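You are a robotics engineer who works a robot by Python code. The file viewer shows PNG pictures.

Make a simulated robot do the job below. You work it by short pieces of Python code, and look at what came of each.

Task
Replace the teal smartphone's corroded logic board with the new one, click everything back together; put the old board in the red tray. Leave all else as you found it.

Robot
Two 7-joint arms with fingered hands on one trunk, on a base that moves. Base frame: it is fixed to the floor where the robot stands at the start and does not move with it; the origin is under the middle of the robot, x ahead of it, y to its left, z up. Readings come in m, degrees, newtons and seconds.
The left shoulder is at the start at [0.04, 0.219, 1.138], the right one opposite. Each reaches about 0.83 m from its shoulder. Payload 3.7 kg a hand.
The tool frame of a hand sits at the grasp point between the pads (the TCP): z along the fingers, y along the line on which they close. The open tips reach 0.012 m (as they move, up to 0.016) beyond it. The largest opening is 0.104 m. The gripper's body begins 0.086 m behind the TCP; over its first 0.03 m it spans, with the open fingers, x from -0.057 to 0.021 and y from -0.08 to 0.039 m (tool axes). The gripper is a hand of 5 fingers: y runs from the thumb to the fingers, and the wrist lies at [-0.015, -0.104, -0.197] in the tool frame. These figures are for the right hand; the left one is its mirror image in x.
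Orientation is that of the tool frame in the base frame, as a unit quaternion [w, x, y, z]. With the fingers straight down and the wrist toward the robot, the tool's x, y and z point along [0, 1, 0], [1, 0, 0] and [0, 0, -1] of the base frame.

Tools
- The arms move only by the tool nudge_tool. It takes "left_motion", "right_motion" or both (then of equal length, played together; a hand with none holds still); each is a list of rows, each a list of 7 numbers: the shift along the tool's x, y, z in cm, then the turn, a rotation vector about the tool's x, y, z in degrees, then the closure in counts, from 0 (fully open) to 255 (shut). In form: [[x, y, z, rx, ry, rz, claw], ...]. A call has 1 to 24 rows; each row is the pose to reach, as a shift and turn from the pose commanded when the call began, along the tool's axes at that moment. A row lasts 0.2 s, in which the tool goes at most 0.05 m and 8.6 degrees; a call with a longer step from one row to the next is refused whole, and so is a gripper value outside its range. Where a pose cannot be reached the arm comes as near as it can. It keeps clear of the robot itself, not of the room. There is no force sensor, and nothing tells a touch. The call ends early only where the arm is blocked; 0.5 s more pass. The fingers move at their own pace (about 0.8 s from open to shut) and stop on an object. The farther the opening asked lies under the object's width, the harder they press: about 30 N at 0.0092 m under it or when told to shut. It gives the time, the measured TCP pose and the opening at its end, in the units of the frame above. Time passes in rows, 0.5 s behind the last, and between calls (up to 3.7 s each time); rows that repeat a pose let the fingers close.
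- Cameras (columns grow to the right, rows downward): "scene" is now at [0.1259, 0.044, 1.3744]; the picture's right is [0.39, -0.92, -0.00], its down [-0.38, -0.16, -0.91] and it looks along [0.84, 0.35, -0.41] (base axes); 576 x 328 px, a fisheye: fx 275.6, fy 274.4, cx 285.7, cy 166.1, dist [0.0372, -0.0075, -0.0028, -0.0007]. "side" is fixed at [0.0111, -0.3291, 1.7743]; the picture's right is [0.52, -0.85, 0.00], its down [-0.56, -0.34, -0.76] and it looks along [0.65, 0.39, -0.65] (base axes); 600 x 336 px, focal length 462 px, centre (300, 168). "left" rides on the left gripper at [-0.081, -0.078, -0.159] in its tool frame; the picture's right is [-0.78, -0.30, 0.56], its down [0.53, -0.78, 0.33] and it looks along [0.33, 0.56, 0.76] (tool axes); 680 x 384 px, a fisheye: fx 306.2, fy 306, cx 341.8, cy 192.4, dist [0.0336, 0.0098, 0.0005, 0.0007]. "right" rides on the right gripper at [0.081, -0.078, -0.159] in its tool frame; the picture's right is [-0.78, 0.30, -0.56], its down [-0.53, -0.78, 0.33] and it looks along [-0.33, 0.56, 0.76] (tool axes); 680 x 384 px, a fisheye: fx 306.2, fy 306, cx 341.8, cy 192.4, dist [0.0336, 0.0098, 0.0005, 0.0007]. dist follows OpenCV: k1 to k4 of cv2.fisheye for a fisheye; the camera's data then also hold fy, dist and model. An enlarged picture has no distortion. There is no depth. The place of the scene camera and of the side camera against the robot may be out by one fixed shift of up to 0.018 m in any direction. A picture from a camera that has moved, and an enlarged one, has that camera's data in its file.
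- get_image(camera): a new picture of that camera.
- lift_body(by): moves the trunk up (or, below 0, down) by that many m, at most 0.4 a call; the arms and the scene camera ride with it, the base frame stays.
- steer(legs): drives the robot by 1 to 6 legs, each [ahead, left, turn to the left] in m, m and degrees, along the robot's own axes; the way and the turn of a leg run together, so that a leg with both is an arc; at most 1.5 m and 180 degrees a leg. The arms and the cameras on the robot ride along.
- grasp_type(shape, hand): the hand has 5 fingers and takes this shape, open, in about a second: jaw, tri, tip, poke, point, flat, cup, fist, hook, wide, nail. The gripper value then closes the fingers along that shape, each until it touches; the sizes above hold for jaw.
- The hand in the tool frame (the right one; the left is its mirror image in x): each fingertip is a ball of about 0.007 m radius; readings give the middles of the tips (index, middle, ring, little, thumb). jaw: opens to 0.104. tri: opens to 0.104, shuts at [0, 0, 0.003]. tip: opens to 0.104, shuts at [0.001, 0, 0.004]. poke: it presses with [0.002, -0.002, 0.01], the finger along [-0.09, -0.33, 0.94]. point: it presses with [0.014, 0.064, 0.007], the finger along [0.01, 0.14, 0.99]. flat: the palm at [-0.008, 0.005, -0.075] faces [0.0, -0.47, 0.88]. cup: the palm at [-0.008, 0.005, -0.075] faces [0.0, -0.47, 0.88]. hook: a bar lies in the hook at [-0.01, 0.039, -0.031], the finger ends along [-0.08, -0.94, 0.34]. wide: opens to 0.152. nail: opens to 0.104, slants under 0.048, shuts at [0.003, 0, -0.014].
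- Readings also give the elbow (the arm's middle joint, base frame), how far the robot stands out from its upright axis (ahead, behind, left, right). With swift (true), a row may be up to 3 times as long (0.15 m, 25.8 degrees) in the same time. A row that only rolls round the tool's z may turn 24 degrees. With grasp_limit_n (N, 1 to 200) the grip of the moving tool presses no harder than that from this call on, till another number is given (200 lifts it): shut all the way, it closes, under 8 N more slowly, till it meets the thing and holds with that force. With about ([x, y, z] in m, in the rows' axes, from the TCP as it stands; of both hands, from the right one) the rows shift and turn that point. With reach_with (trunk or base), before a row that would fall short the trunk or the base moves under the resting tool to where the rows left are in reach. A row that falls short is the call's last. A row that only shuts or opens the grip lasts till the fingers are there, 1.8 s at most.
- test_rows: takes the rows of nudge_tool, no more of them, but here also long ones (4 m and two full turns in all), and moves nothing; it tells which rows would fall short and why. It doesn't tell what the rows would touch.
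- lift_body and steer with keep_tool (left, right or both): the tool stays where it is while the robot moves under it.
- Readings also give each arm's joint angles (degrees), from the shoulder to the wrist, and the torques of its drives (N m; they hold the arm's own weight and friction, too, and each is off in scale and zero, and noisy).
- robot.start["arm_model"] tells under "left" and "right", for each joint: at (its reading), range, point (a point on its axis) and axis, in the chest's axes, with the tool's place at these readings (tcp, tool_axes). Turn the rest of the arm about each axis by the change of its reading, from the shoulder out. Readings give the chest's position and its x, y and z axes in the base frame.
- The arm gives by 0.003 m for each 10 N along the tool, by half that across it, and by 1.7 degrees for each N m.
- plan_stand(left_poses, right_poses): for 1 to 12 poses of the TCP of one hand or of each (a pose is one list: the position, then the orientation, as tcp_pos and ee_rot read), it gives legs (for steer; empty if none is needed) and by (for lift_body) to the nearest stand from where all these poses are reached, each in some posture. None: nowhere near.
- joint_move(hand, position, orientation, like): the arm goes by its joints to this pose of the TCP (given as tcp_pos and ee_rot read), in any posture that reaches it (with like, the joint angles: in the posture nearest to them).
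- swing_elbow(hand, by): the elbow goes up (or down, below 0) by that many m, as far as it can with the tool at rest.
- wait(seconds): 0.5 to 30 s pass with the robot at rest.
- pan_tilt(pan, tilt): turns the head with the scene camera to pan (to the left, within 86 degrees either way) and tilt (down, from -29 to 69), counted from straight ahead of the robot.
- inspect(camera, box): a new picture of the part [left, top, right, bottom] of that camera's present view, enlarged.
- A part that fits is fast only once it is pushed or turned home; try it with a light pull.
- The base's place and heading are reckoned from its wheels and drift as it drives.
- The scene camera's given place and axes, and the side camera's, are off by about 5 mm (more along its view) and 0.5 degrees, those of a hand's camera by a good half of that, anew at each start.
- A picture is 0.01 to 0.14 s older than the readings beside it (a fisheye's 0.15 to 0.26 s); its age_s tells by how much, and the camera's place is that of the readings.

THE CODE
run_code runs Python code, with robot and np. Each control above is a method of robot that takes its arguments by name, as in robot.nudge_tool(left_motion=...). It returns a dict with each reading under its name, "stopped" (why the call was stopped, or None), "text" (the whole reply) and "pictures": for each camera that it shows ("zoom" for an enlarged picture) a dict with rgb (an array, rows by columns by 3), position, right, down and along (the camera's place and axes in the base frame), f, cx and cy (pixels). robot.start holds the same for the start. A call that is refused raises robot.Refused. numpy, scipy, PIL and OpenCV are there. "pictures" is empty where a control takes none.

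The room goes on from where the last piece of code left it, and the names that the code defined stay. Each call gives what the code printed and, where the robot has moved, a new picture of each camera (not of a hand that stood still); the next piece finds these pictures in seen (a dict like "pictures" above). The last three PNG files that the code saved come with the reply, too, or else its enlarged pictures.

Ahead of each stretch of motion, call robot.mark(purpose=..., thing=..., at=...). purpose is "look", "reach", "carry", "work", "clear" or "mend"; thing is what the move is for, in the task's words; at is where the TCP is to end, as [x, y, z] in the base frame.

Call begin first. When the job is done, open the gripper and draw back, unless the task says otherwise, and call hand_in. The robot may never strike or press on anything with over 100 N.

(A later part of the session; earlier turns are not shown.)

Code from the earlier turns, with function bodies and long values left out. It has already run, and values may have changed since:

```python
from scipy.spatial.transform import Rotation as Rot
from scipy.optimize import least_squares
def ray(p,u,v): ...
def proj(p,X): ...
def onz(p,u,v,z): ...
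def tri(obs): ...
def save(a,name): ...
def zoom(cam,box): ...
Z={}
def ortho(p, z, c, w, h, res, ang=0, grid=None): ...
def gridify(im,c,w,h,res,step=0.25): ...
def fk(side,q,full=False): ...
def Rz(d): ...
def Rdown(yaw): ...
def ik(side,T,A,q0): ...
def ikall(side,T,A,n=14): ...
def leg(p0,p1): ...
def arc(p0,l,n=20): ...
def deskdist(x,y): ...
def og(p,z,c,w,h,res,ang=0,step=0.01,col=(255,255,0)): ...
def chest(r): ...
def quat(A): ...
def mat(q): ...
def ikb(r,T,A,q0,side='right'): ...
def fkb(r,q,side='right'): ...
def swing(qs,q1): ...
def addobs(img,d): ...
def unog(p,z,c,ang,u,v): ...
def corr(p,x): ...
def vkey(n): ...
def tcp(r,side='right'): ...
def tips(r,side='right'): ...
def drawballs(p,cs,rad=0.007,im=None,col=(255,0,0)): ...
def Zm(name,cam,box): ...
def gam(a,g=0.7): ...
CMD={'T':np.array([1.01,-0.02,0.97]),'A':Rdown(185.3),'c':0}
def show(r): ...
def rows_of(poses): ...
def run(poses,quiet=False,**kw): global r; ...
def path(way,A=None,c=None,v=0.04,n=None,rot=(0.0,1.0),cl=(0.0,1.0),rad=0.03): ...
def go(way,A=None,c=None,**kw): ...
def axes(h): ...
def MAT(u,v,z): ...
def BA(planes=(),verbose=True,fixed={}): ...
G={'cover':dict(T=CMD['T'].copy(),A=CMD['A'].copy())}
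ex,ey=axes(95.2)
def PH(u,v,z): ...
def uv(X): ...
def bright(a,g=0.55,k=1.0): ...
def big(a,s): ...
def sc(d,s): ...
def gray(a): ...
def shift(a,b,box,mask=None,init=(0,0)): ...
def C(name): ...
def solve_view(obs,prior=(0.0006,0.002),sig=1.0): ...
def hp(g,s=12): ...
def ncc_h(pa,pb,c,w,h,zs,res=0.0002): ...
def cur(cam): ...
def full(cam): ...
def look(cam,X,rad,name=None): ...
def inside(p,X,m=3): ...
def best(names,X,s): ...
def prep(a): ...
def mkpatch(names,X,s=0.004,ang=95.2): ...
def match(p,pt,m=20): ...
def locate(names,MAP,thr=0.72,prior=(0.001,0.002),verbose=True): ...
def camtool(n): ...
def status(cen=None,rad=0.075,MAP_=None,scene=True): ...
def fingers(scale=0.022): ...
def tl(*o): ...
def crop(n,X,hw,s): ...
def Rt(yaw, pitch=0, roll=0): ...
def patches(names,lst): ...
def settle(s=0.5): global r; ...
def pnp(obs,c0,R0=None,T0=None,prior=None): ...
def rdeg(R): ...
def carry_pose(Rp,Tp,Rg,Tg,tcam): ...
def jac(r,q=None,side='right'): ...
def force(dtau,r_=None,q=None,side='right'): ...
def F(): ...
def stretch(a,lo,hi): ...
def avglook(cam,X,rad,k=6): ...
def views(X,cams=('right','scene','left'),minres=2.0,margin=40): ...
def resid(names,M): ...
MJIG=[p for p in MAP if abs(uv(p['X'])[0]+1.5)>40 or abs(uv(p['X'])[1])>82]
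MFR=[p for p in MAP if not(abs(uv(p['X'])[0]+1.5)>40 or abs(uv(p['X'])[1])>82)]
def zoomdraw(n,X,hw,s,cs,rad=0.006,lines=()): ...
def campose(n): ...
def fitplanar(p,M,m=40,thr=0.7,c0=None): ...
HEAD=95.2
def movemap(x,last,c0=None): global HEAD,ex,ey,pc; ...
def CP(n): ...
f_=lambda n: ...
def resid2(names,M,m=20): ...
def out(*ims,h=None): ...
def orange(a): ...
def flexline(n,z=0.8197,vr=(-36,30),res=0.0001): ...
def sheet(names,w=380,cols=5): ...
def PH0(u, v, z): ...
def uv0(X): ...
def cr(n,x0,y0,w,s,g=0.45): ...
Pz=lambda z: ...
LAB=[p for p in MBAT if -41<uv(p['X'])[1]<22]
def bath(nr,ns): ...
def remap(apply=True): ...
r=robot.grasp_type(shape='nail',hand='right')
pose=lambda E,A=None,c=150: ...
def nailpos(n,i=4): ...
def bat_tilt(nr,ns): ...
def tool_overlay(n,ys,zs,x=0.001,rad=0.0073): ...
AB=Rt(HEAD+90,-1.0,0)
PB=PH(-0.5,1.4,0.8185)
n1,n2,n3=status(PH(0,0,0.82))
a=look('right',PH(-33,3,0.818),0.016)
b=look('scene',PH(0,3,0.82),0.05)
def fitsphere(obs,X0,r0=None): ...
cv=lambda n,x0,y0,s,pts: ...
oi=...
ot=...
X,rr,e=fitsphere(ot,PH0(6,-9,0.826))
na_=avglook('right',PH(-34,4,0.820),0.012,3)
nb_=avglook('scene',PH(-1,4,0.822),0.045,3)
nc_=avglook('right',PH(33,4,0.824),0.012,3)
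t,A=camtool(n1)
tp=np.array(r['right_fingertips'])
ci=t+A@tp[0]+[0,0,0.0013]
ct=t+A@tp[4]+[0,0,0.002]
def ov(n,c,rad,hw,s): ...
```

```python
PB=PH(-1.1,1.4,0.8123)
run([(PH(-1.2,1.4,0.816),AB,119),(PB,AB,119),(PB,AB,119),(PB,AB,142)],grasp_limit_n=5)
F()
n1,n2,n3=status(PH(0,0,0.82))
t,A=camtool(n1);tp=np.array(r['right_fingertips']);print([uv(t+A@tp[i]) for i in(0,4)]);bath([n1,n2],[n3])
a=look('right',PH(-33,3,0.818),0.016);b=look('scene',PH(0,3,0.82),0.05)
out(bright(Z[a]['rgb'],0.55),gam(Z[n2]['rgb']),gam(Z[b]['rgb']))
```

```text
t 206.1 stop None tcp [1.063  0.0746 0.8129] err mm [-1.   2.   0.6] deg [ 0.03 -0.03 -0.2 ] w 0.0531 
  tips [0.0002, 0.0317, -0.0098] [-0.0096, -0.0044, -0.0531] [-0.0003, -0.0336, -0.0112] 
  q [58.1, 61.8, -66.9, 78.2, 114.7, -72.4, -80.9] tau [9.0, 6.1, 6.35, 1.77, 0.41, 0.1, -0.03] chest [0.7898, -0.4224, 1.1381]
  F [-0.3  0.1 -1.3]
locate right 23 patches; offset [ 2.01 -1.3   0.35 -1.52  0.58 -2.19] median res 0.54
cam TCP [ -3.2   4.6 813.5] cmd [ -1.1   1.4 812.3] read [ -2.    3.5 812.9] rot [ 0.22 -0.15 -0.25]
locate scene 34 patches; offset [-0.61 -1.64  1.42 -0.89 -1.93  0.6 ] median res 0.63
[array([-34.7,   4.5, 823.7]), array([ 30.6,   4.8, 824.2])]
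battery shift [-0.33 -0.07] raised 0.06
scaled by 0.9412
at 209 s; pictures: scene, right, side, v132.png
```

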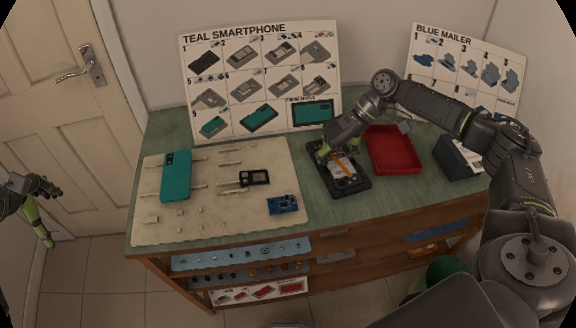

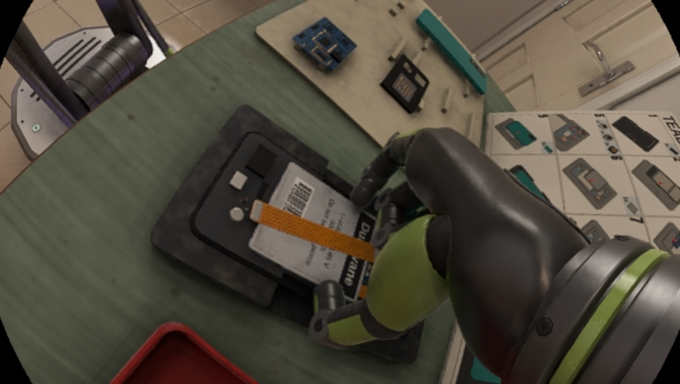

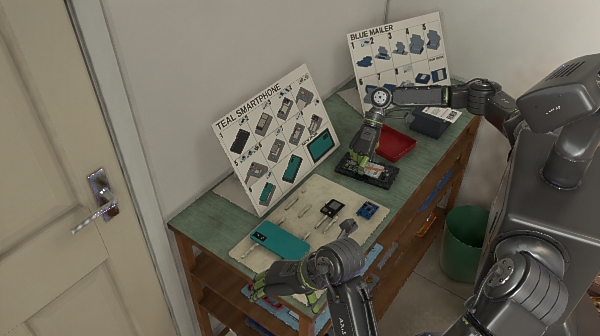

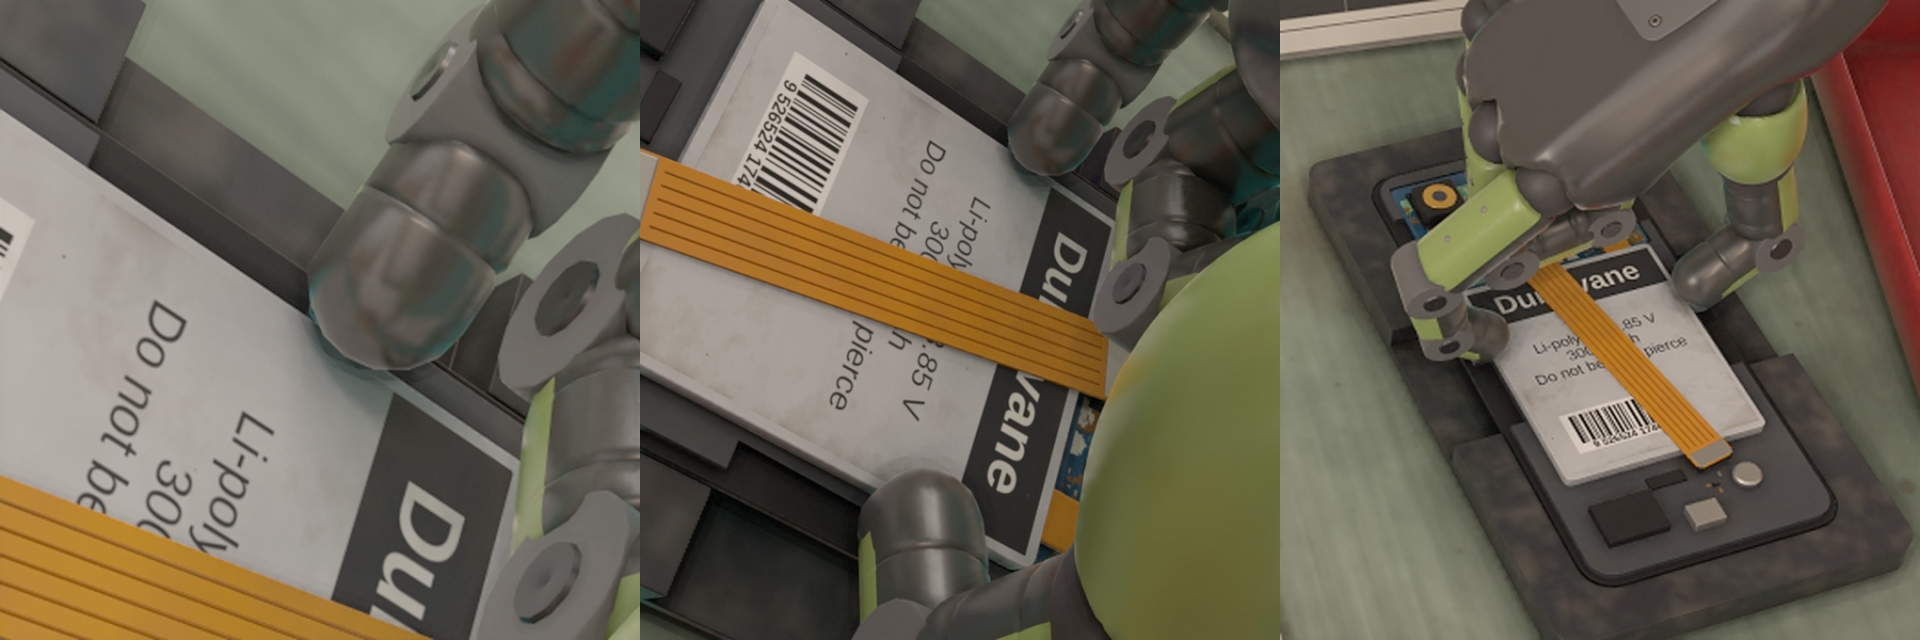

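```python
settle()
n1,n2,n3=status(PH(0,0,0.82),scene=True)
t,A=camtool(n1);tp=np.array(r['right_fingertips'])
ci=t+A@tp[0]+[0,0,0.0013];ct=t+A@tp[4]+[0,0,0.002];print(uv(ci),uv(ct))
na_=look('right',ci,0.012);nc_=look('right',ct,0.012);nb_=look('scene',PH(-1,4,0.822),0.045)
out(np.vstack([np.hstack([ov(na_,ci,0.0071,260,1.5),ov(nc_,ct,0.0078,260,1.5)]),np.hstack([ov(nb_,ci,0.0071,65,6),ov(nb_,ct,0.0078,65,6)])]))
```

```text
t 209.1 stop None tcp [1.0631 0.0746 0.8129] err mm [-0.9  2.   0.6] deg [ 0.03 -0.03 -0.28] w 0.0531 
  tips [0.0018, 0.0326, -0.0104] [-0.0086, -0.0039, -0.0569] [-0.0003, -0.0336, -0.0112] 
  q [58.1, 61.8, -66.9, 78.2, 114.7, -72.4, -80.8] tau [9.38, 6.38, 6.17, 1.93, 0.5, -0.12, -0.02] chest [0.7898, -0.4223, 1.1381]
locate right 24 patches; offset [ 1.95 -1.32  0.28 -1.17  1.26 -2.41] median res 0.49
cam TCP [ -3.1   4.6 813.6] cmd [ -1.1   1.4 812.3] read [ -1.9   3.5 812.9] rot [ 0.25 -0.12 -0.24]
locate scene 17 patches; offset [-0.73 -0.05  1.7   1.23 -1.52  0.11] median res 0.82
[-35.6   2.9 825.8] [ 30.6   4.7 826.3]
at 216 s; pictures: scene, side, v133.png
```

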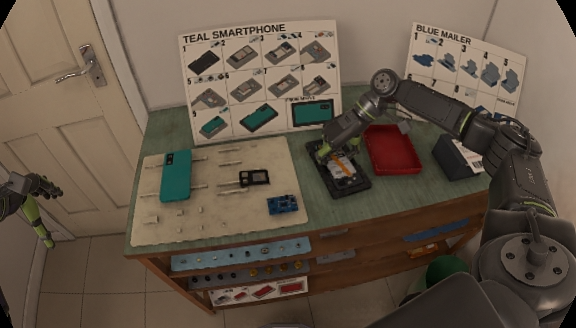

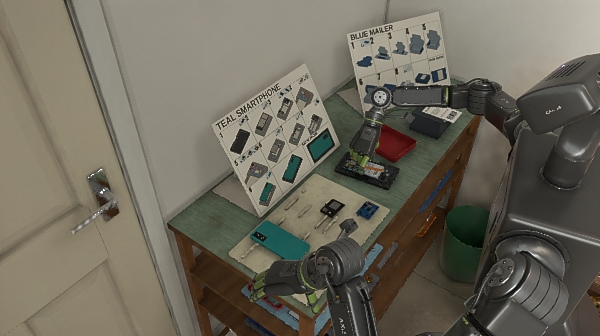

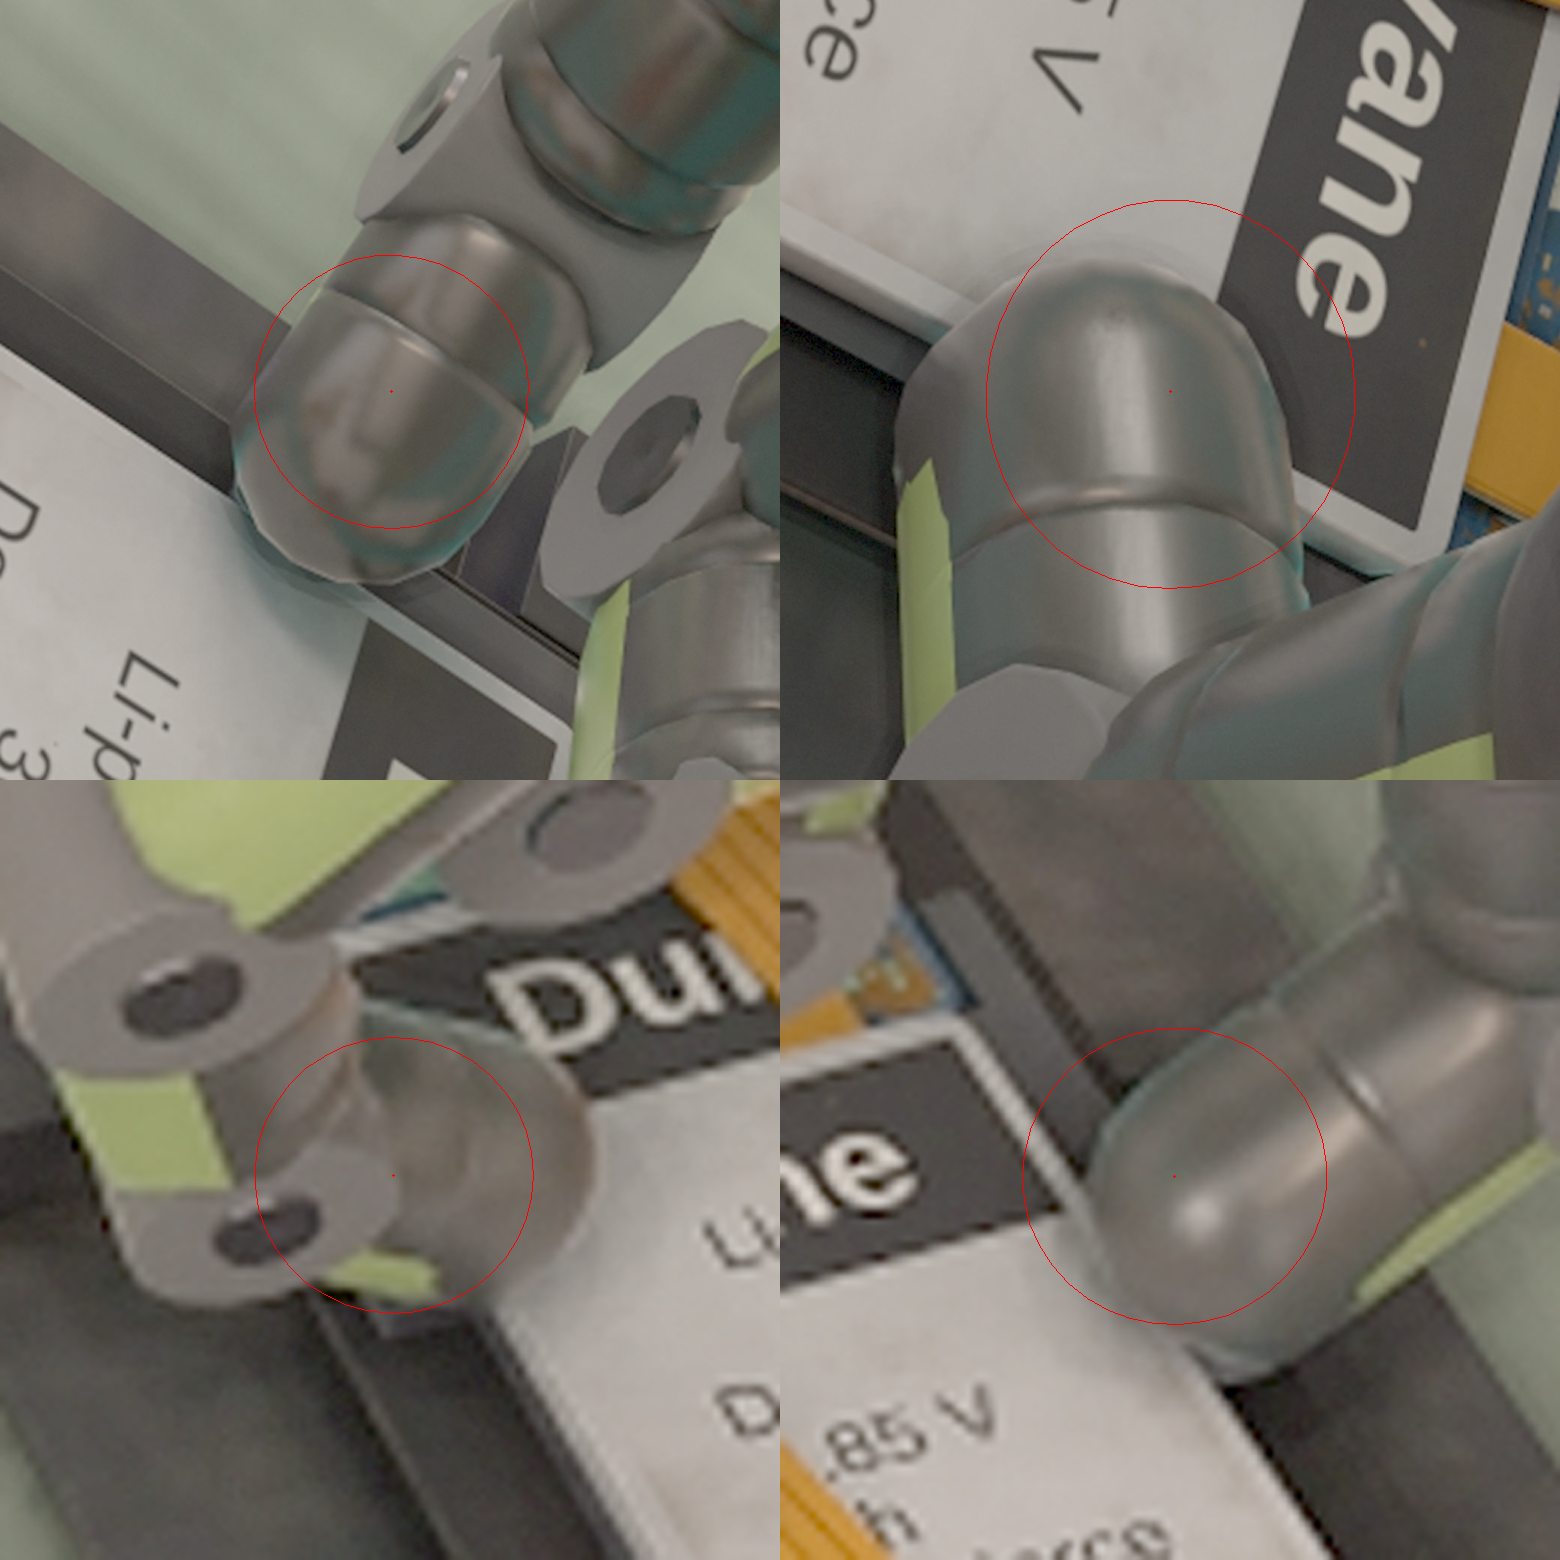

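```python
def samepose(n,ref):
    """give picture n the pose of the located picture ref (camera has not moved)"""
    # keep the enlarged picture's own viewing direction relative to the full camera
    Z[n]=dict(Z[n])
    for k in('position','right','down','along'): Z[n][k]=Z[ref][k]
    return n
print([np.round(Z[k]['along'],3) for k in(n1,n2,na_,nc_)])
robot.mark(purpose='carry',thing='battery',at=(PB+[0,0,0.006]).tolist())
run([(PB,AB,150),(PB+[0,0,0.002],AB,150),(PB+[0,0,0.006],AB,150)],grasp_limit_n=10)
F()
a=look('right',PH(0,-5,0.82),0.055);b=look('scene',PH(0,-5,0.82),0.06)
out(gam(Z[a]['rgb']),gam(Z[b]['rgb']))
```

```text
[array([-0.586,  0.305, -0.75 ]), array([-0.586,  0.305, -0.751]), array([-0.587,  0.305, -0.75 ]), array([-0.587,  0.305, -0.75 ])]
t 218.5 stop None tcp [1.0652 0.0732 0.8177] err mm [ 1.2  0.6 -0.6] deg [ 0.03 -0.03 -0.28] w 0.052 
  tips [0.0013, 0.0277, -0.0111] [-0.0093, -0.0025, -0.0541] [0.0, -0.0319, -0.0112] 
  q [58.4, 62.2, -66.6, 78.6, 114.7, -72.9, -80.5] tau [10.2, 5.08, 6.81, 2.98, 1.01, 0.1, 0.03] chest [0.7908, -0.4226, 1.1371]
  F [-2.4 -0.3  0.6]
at 220 s; pictures: scene, right, side, v134.png
```

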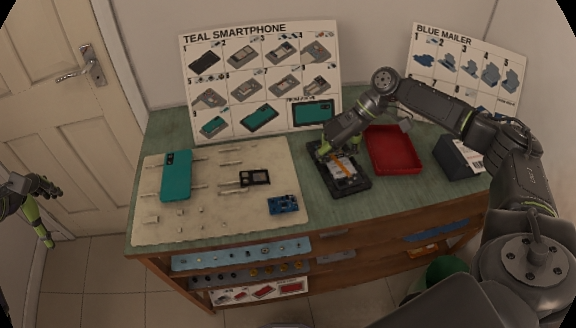

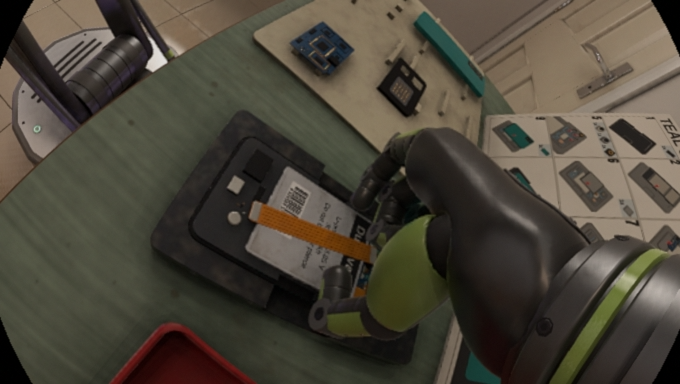

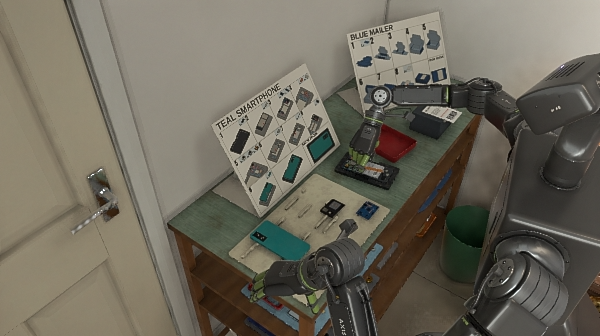

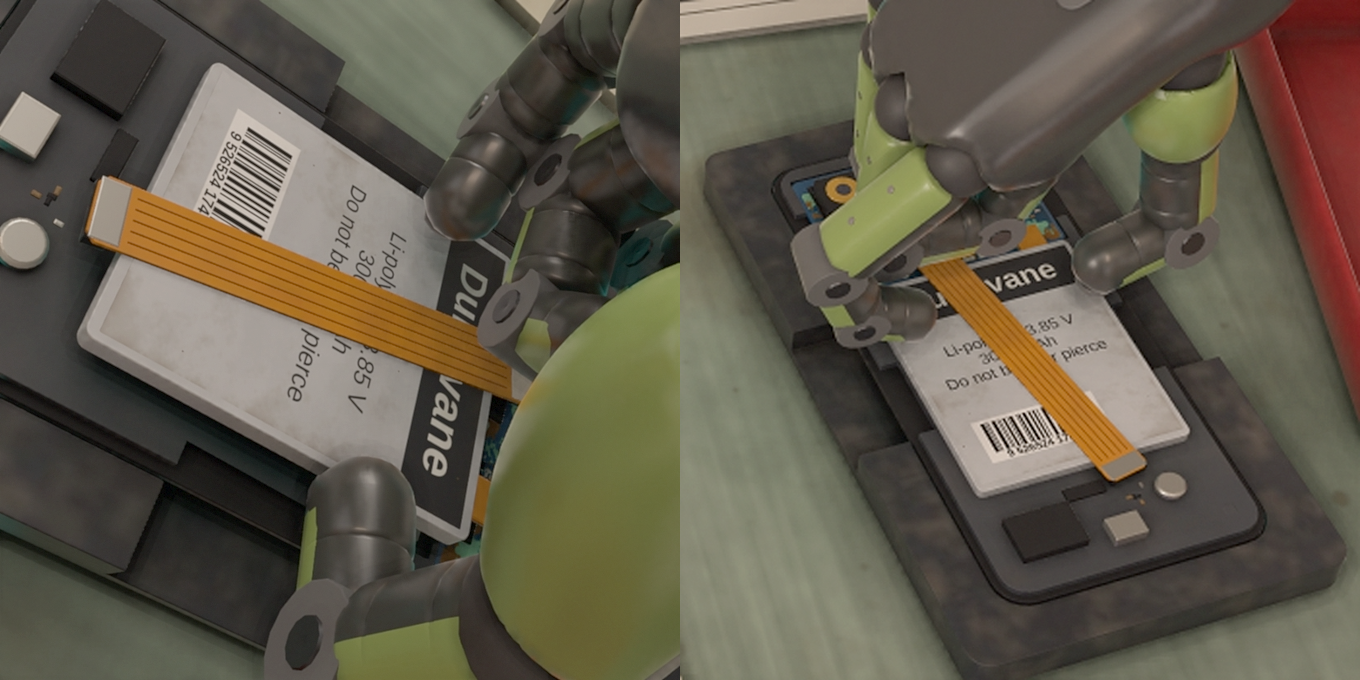

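```python
def pair(cen=None,rad=0.11,M=None,scene=True):
    cen=PH(0,0,0.815) if cen is None else cen
    a=look('right',cen,rad);locate([a],MJIG+MFR if M is None else M,0.65)
    b=look('scene',cen,rad*0.85);locate([b],MJIG+MFR if M is None else M,0.6)
    t,A=camtool(a);print('cam TCP',uv(t),'cmd',uv(CMD['T']))
    return a,b
def track(names,M,R0=None,T0=None,c0=None,m=40,thr=0.6,it=2):
    """rigid pose of a part from its seated patches M, seen in located pictures"""
    c0=np.mean([p['X'] for p in M],0) if c0 is None else c0
    R=np.eye(3) if R0 is None else R0;T=c0 if T0 is None else T0
    for k in range(it):
        obs=[]
        for n in names:
            p=C(n);q=dict(p)   # move the camera instead of the part
            q['position']=R.T@(p['position']-T)+c0
            for key in('right','down','along'): q[key]=R.T@p[key]
            for pt in M:
                if not inside(q,np.array([pt['X']+[a*0.005,b*0.005,0] for a in(-1,1) for b in(-1,1)])): continue
                mm=match(q,pt,m if k==0 else 14)
                if mm and mm[1]>thr: obs.append((n,pt['X'],*proj(q,mm[0])))
        if len(obs)<4: print('track: too few',len(obs));return R,T
        R,T,e=pnp(obs,c0,R,T)
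    print('track',len(obs),'obs; centre',uv(T),'moved',np.round(uv(T)-uv(c0),1),'rot',rdeg(R),'res',np.round(np.median(np.abs(e)),2))
    return R,T
a,b=pair()
cB=PH(-1.75,-9.1,0.8189)
R0=Rot.from_rotvec(ex*np.radians(5)).as_matrix()
RB,TB=track([a,b],LAB,R0,cB+[0,0,0.003],cB)
out(gam(Z[a]['rgb']),gam(Z[b]['rgb']))
```

```text
locate right 25 patches; offset [ 1.89 -1.16  0.11 -1.26  4.95 -4.05] median res 0.67
locate scene 32 patches; offset [-0.94 -1.46  0.46 -0.76 -2.24  0.84] median res 0.66
cam TCP [ -3.6   4.3 819. ] cmd [ -1.1   1.4 818.3]
track 21 obs; centre [ -1.9  -9.4 819.1] moved [-0.2 -0.3  0.2] rot [0.2 0.1 0. ] res 0.1
at 220 s; pictures: v135.png
```

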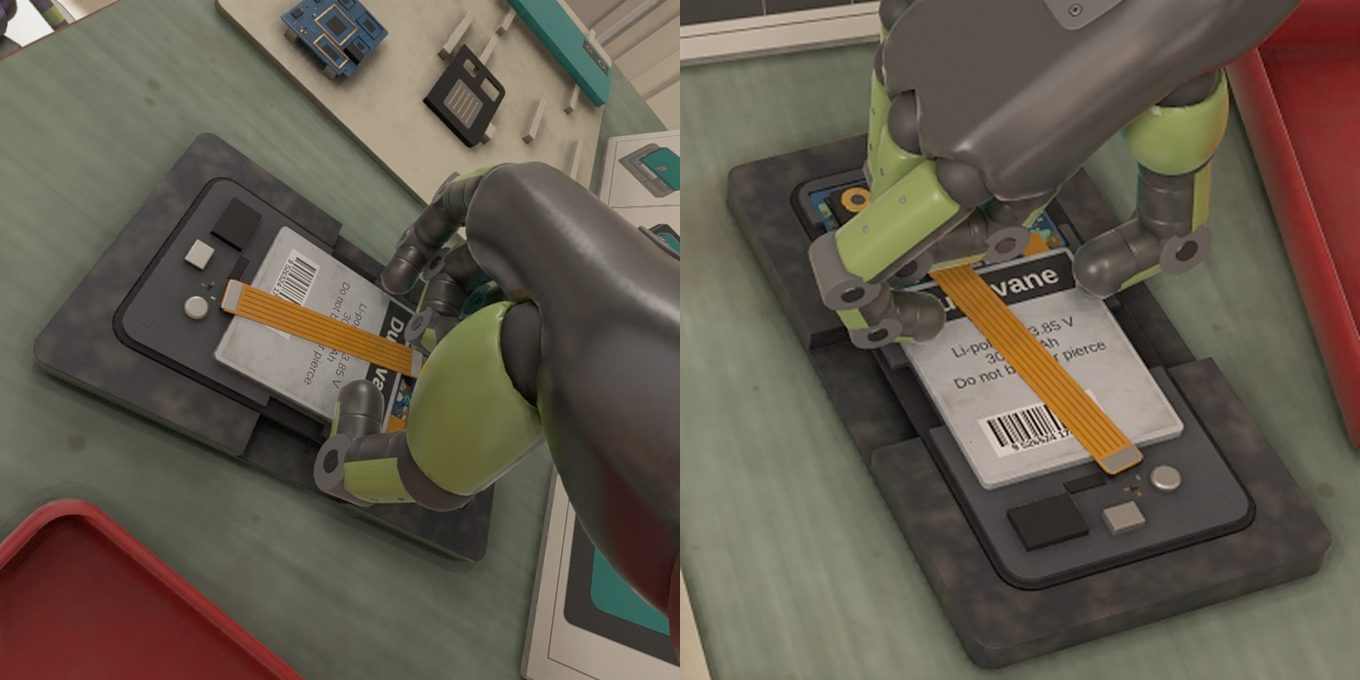

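```python
PB=PH(-0.9,-11.3,0.8113)
robot.mark(purpose='mend',thing='battery',at=PB.tolist())
go([PH(-0.9,-11.3,0.8183)],AB,120,n=3,cl=(0,0.4),grasp_limit_n=3.5)
a,b=pair()
t,A=camtool(a);tp=np.array(r['right_fingertips']);print([uv(t+A@tp[i]) for i in(0,4)])
```

```text
t 221.2 stop None tcp [1.0649 0.06   0.8176] err mm [-0.1  0.1 -0.7] deg [ 0.03 -0.03 -0.2 ] w 0.0545 
  tips [-0.0002, 0.0342, -0.0093] [-0.0087, -0.0038, -0.0475] [0.0003, -0.0359, -0.0098] 
  q [57.0, 64.4, -66.4, 82.3, 115.0, -71.4, -79.6] tau [9.05, 7.13, 6.63, 1.9, 0.54, 0.18, -0.01] chest [0.7903, -0.4227, 1.1371]
locate right 24 patches; offset [ 2.6  -0.2   1.04 -1.56  1.5  -4.78] median res 0.49
locate scene 34 patches; offset [-0.41 -1.7   1.53 -1.02 -2.18  1.11] median res 0.60
cam TCP [ -2.2  -8.4 818.2] cmd [ -0.9 -11.3 818.3]
[array([-36.3,  -8.1, 827.9]), array([ 33.8,  -8.9, 827.5])]
at 221 s; pictures: scene, right, side, 759_zoom.png, 761_zoom.png
```

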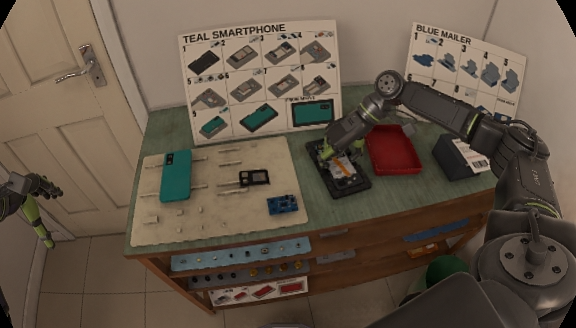

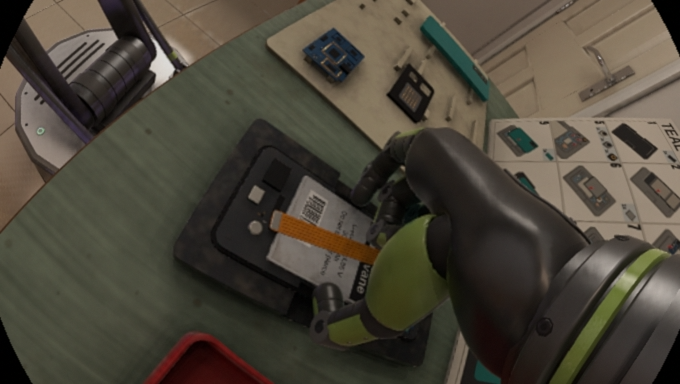

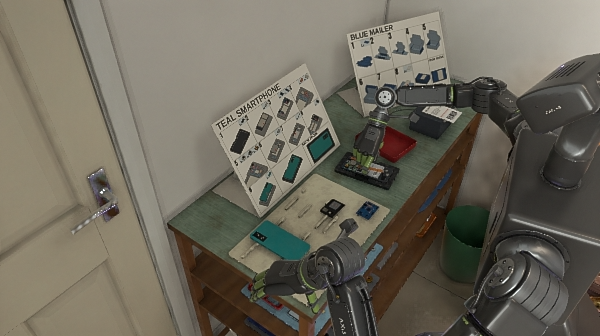

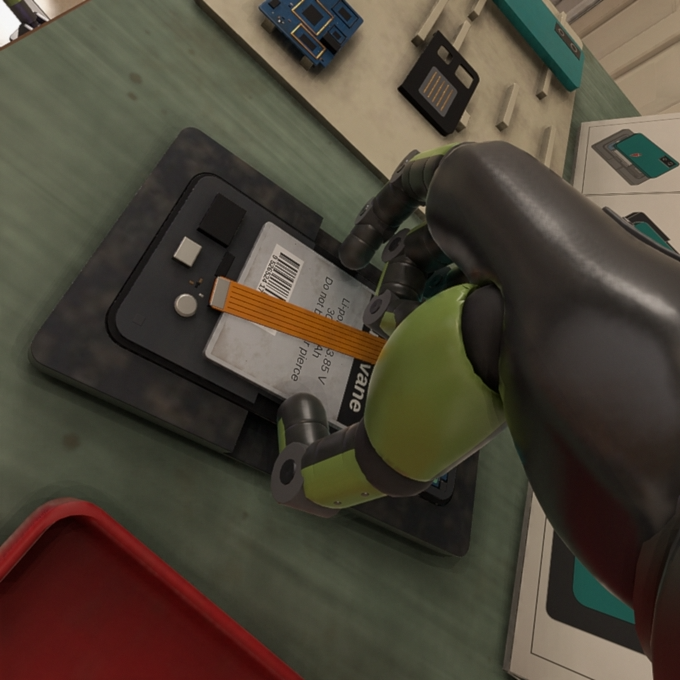

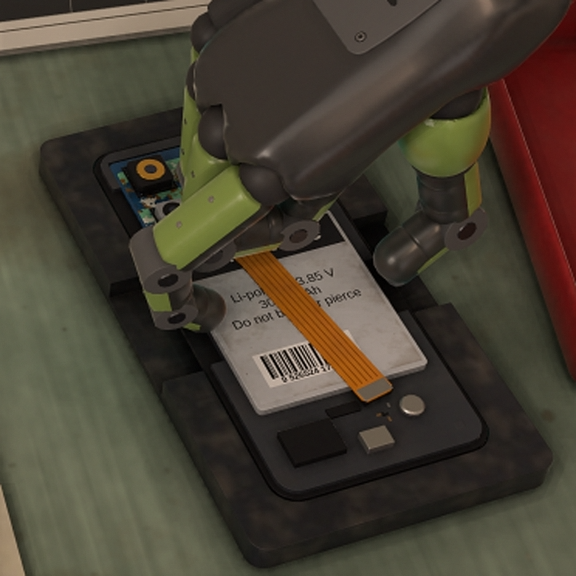

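```python
PB=PH(-1.4,-11.3,0.8108)
run([(PH(-1.4,-11.3,0.8145),AB,120),(PB,AB,120),(PB,AB,120),(PB,AB,145)],grasp_limit_n=3.5)
F()
a,b=pair()
t,A=camtool(a);tp=np.array(r['right_fingertips']);print([uv(t+A@tp[i]) for i in(0,4)])
c_=look('right',PH(-2,-9,0.82),0.045)
out(gam(Z[c_]['rgb']),big(gam(Z[b]['rgb'][150:450,130:430]),2.26))
```

```text
t 222.5 stop None tcp [1.0652 0.0603 0.8122] err mm [0.7 0.4 1.4] deg [ 0.11  0.06 -0.28] w 0.0531 
  tips [-0.0002, 0.0324, -0.0107] [-0.0092, -0.0043, -0.052] [-0.0002, -0.0337, -0.0103] 
  q [56.5, 63.9, -66.4, 81.6, 114.9, -71.0, -80.2] tau [8.03, 5.63, 5.93, 1.61, 0.49, 0.19, -0.06] chest [0.7903, -0.4231, 1.1371]
  F [-1.5  0.3 -3. ]
locate right 24 patches; offset [ 2.67 -1.35  0.59 -1.27  1.31 -2.26] median res 0.55
locate scene 35 patches; offset [-0.23 -1.45  1.3  -0.65 -2.46  0.99] median res 0.62
cam TCP [ -3.   -8.2 812.5] cmd [ -1.4 -11.3 810.8]
[array([-35.2,  -7.9, 823.7]), array([ 30.8,  -8.2, 822.3])]
at 223 s; pictures: scene, right, side, v136.png
```

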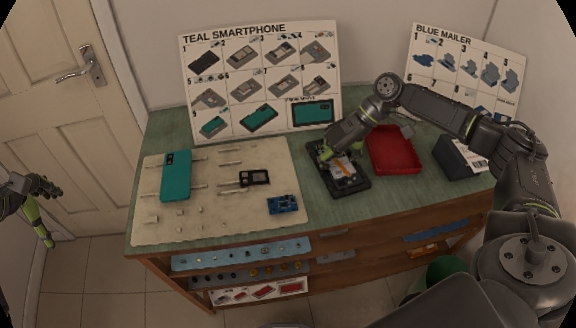

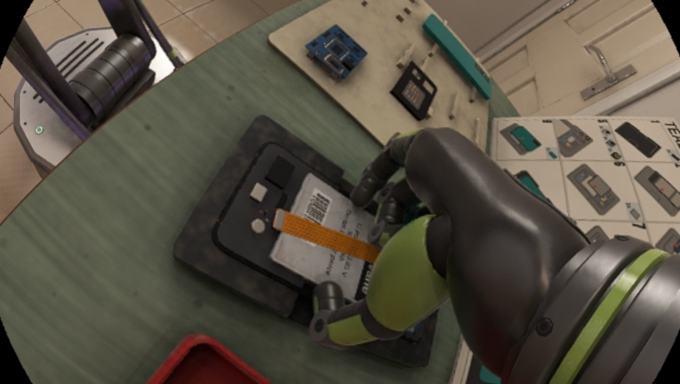

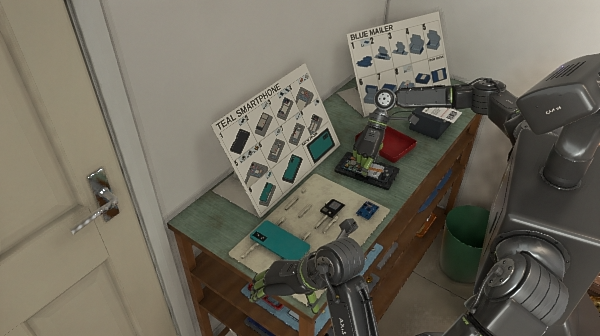

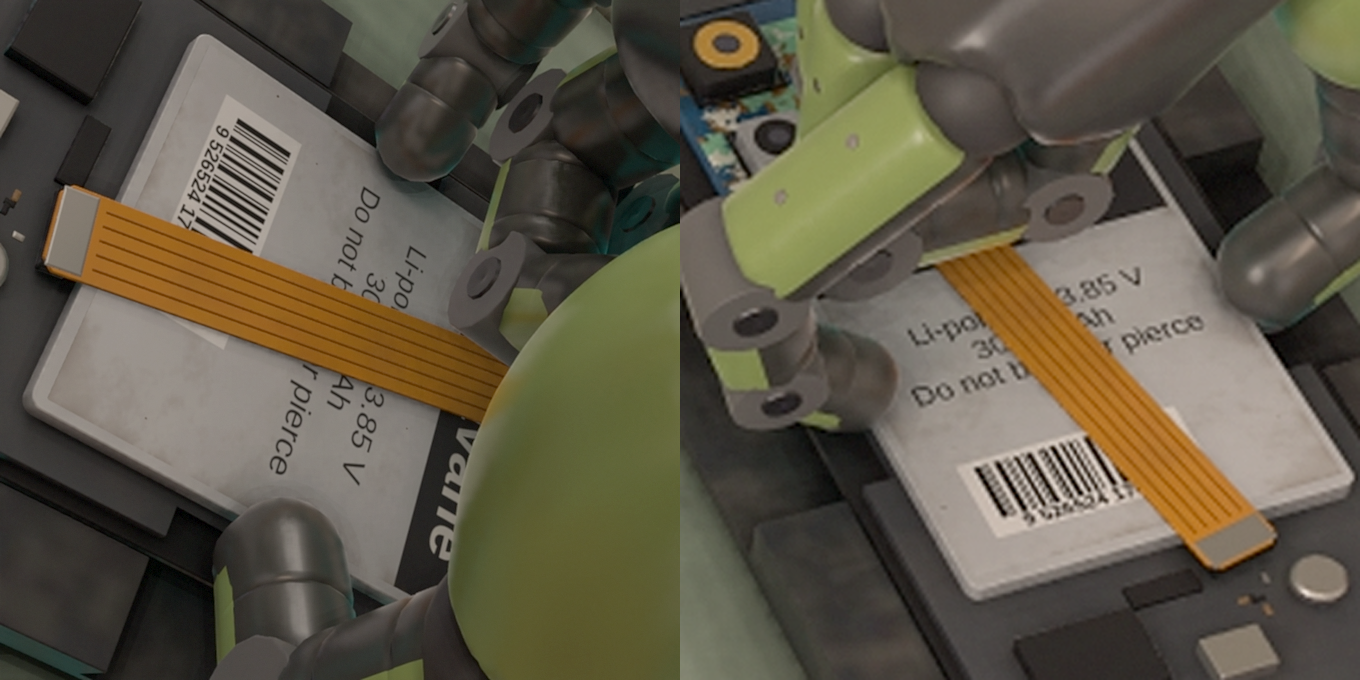

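```python
G['bat']=dict(T=CMD['T'].copy(),A=AB,cam=camtool(a),img=(a,b),pre=120,c=145,lim=3.5)
robot.mark(purpose='carry',thing='battery',at=(PB+[0,0,0.009]).tolist())
run([(PH(-1.1,-11.3,0.8128),AB,145),(PH(-0.9,-11.3,0.8155),AB,145),(PH(-0.9,-11.3,0.8195),AB,145)])
F()
a,b=pair()
RB,TB=track([a,b],LAB,None,cB+[0,0,0.006],cB)
out(gam(Z[a]['rgb']),gam(Z[b]['rgb']))
```

```text
t 223.5 stop None tcp [1.0651 0.0589 0.8186] err mm [ 0.1 -1.  -0.9] deg [ 0.03 -0.03 -0.2 ] w 0.0528 
  tips [-0.0002, 0.0324, -0.0107] [-0.0084, -0.0037, -0.0526] [0.0001, -0.0341, -0.0116] 
  q [56.9, 64.5, -66.1, 82.4, 114.9, -71.6, -79.5] tau [9.81, 6.77, 6.99, 1.92, 0.51, 0.02, 0.01] chest [0.7899, -0.4235, 1.1377]
  F [ 0.5 -0.2  1. ]
locate right 25 patches; offset [ 1.98 -0.68  0.83 -1.16  3.34 -5.15] median res 0.56
locate scene 34 patches; offset [-0.3  -1.62  1.51 -0.92 -2.46  0.88] median res 0.65
cam TCP [ -2.3  -9.1 818.7] cmd [ -0.9 -11.3 819.5]
track 18 obs; centre [ -1.7  -9.7 824.1] moved [ 0.  -0.6  5.2] rot [ 8.  -0.  -0.3] res 0.1
at 227 s; pictures: scene, right, side, v137.png
```

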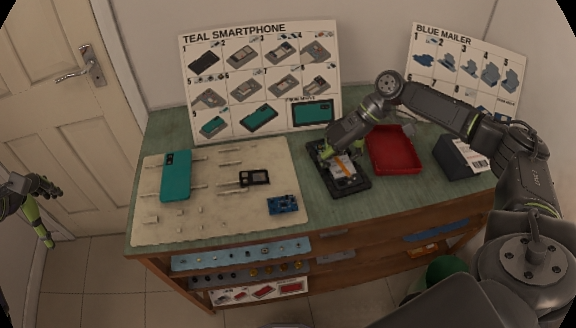

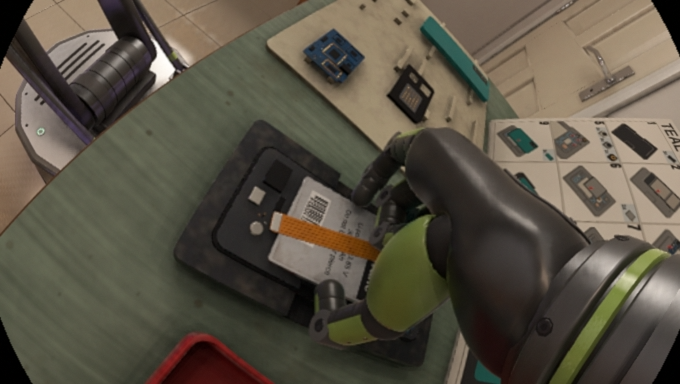

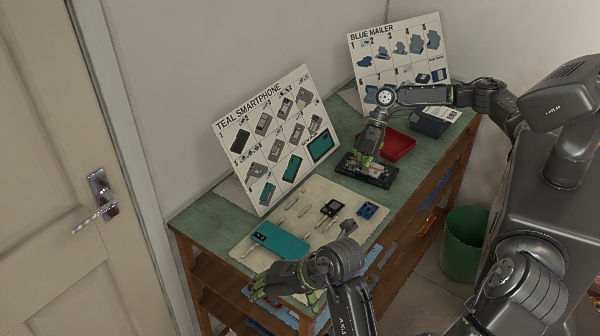

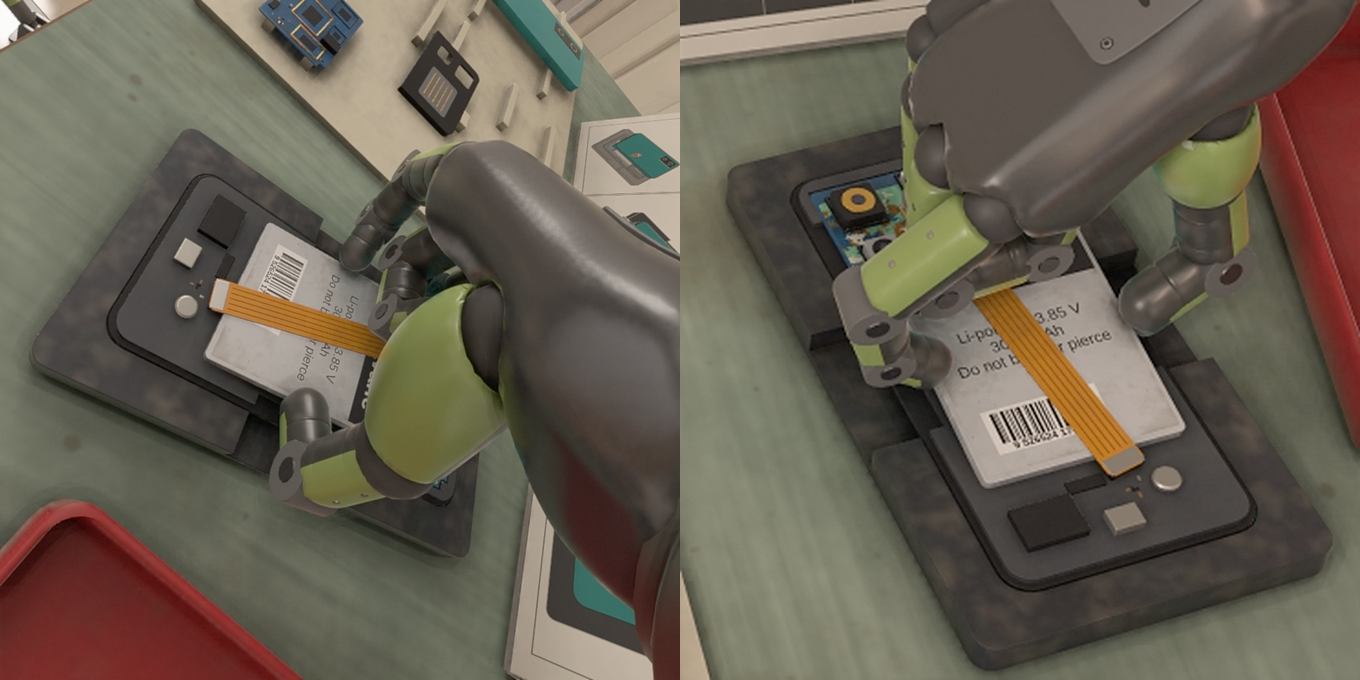

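```python
PE=PH(-0.9,50.0,0.8192)
robot.mark(purpose='carry',thing='battery',at=PE.tolist())
go([PH(-0.9,20,0.8212),PH(-0.9,49,0.8222),PE],AB,145,n=11,rad=0.004)
F()
a,b=pair(PH(0,20,0.815))
RB,TB=track([a,b],LAB,None,cB+ey*0.061+[0,0,0.0055],cB)
out(gam(Z[a]['rgb']),gam(Z[b]['rgb']))
```

```text
t 230.3 stop None tcp [1.0614 0.1213 0.8188] err mm [-0.   0.2 -0.4] deg [ 0.03 -0.03 -0.28] w 0.0528 
  tips [-0.0002, 0.0324, -0.0107] [-0.0084, -0.0037, -0.0526] [0.0001, -0.0341, -0.0116] 
  q [62.3, 52.8, -65.2, 63.6, 112.4, -78.6, -84.2] tau [11.3, 5.48, 6.31, 2.56, 0.52, 0.1, -0.05] chest [0.7898, -0.423, 1.1377]
  F [-0.3  0.2  0.2]
locate right 32 patches; offset [ 2.8  -0.12  1.13 -0.68 -0.3  -2.98] median res 0.72
locate scene 25 patches; offset [-1.17 -1.28  1.6  -0.48 -0.9   0.8 ] median res 0.70
cam TCP [ -3.5  52.3 819.4] cmd [ -0.9  50.  819.2]
track 21 obs; centre [ -2.8  51.7 825.3] moved [-1.1 60.8  6.4] rot [ 4.2 -0.2 -0.3] res 0.1
at 234 s; pictures: scene, right, side, v138.png
```

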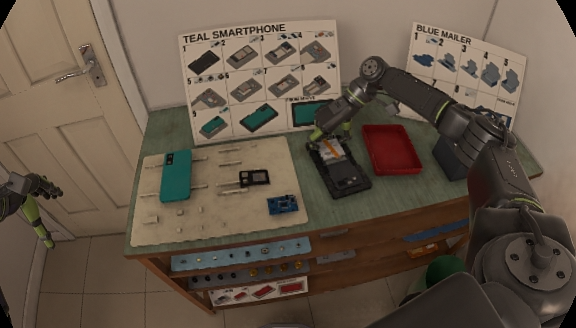

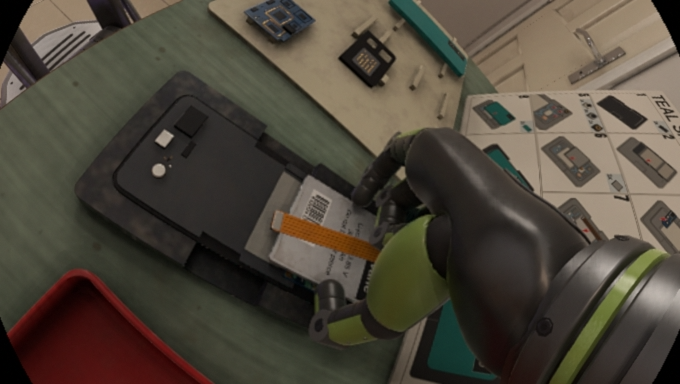

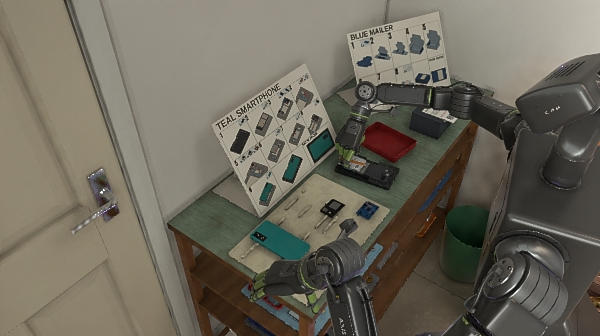

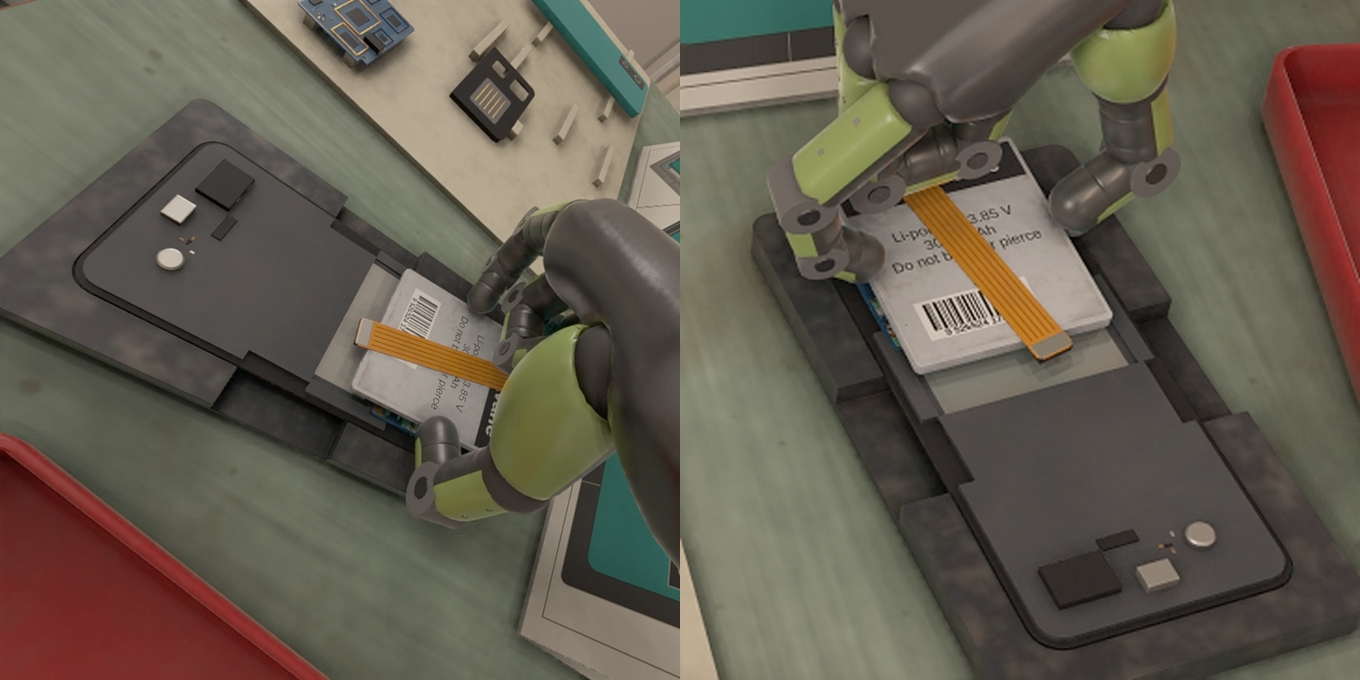

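```python
robot.mark(purpose='reach',thing='battery',at=PH(-0.9,50,0.8255).tolist())
run([(PE-[0,0,0.0012],AB,145),(PE-[0,0,0.001],AB,120),(PE+[0,0,0.003],AB,105),(PE+[0,0,0.011],AB,80),(PE+[0,0,0.015],AB,40)],quiet=True)
r=robot.grasp_type(shape='tip',hand='right');CMD['c']=0
a,b=pair(PH(0,20,0.815))
RB,TB=track([a,b],LAB,None,cB+ey*0.061+[0,0,0.0055],cB)
out(gam(Z[a]['rgb']),gam(Z[b]['rgb']))
```

```text
locate right 38 patches; offset [ 2.29 -1.45  1.3  -1.18 -2.07 -2.2 ] median res 0.66
locate scene 28 patches; offset [-1.57 -1.37  1.96 -0.51 -0.26  1.22] median res 0.64
cam TCP [ -2.6  53.  834.4] cmd [ -0.9  50.  834.2]
track 22 obs; centre [ -2.5  51.7 823.9] moved [-0.8 60.8  5. ] rot [ 1.4  1.9 -0.4] res 0.1
at 241 s; pictures: scene, right, side, v139.png
```

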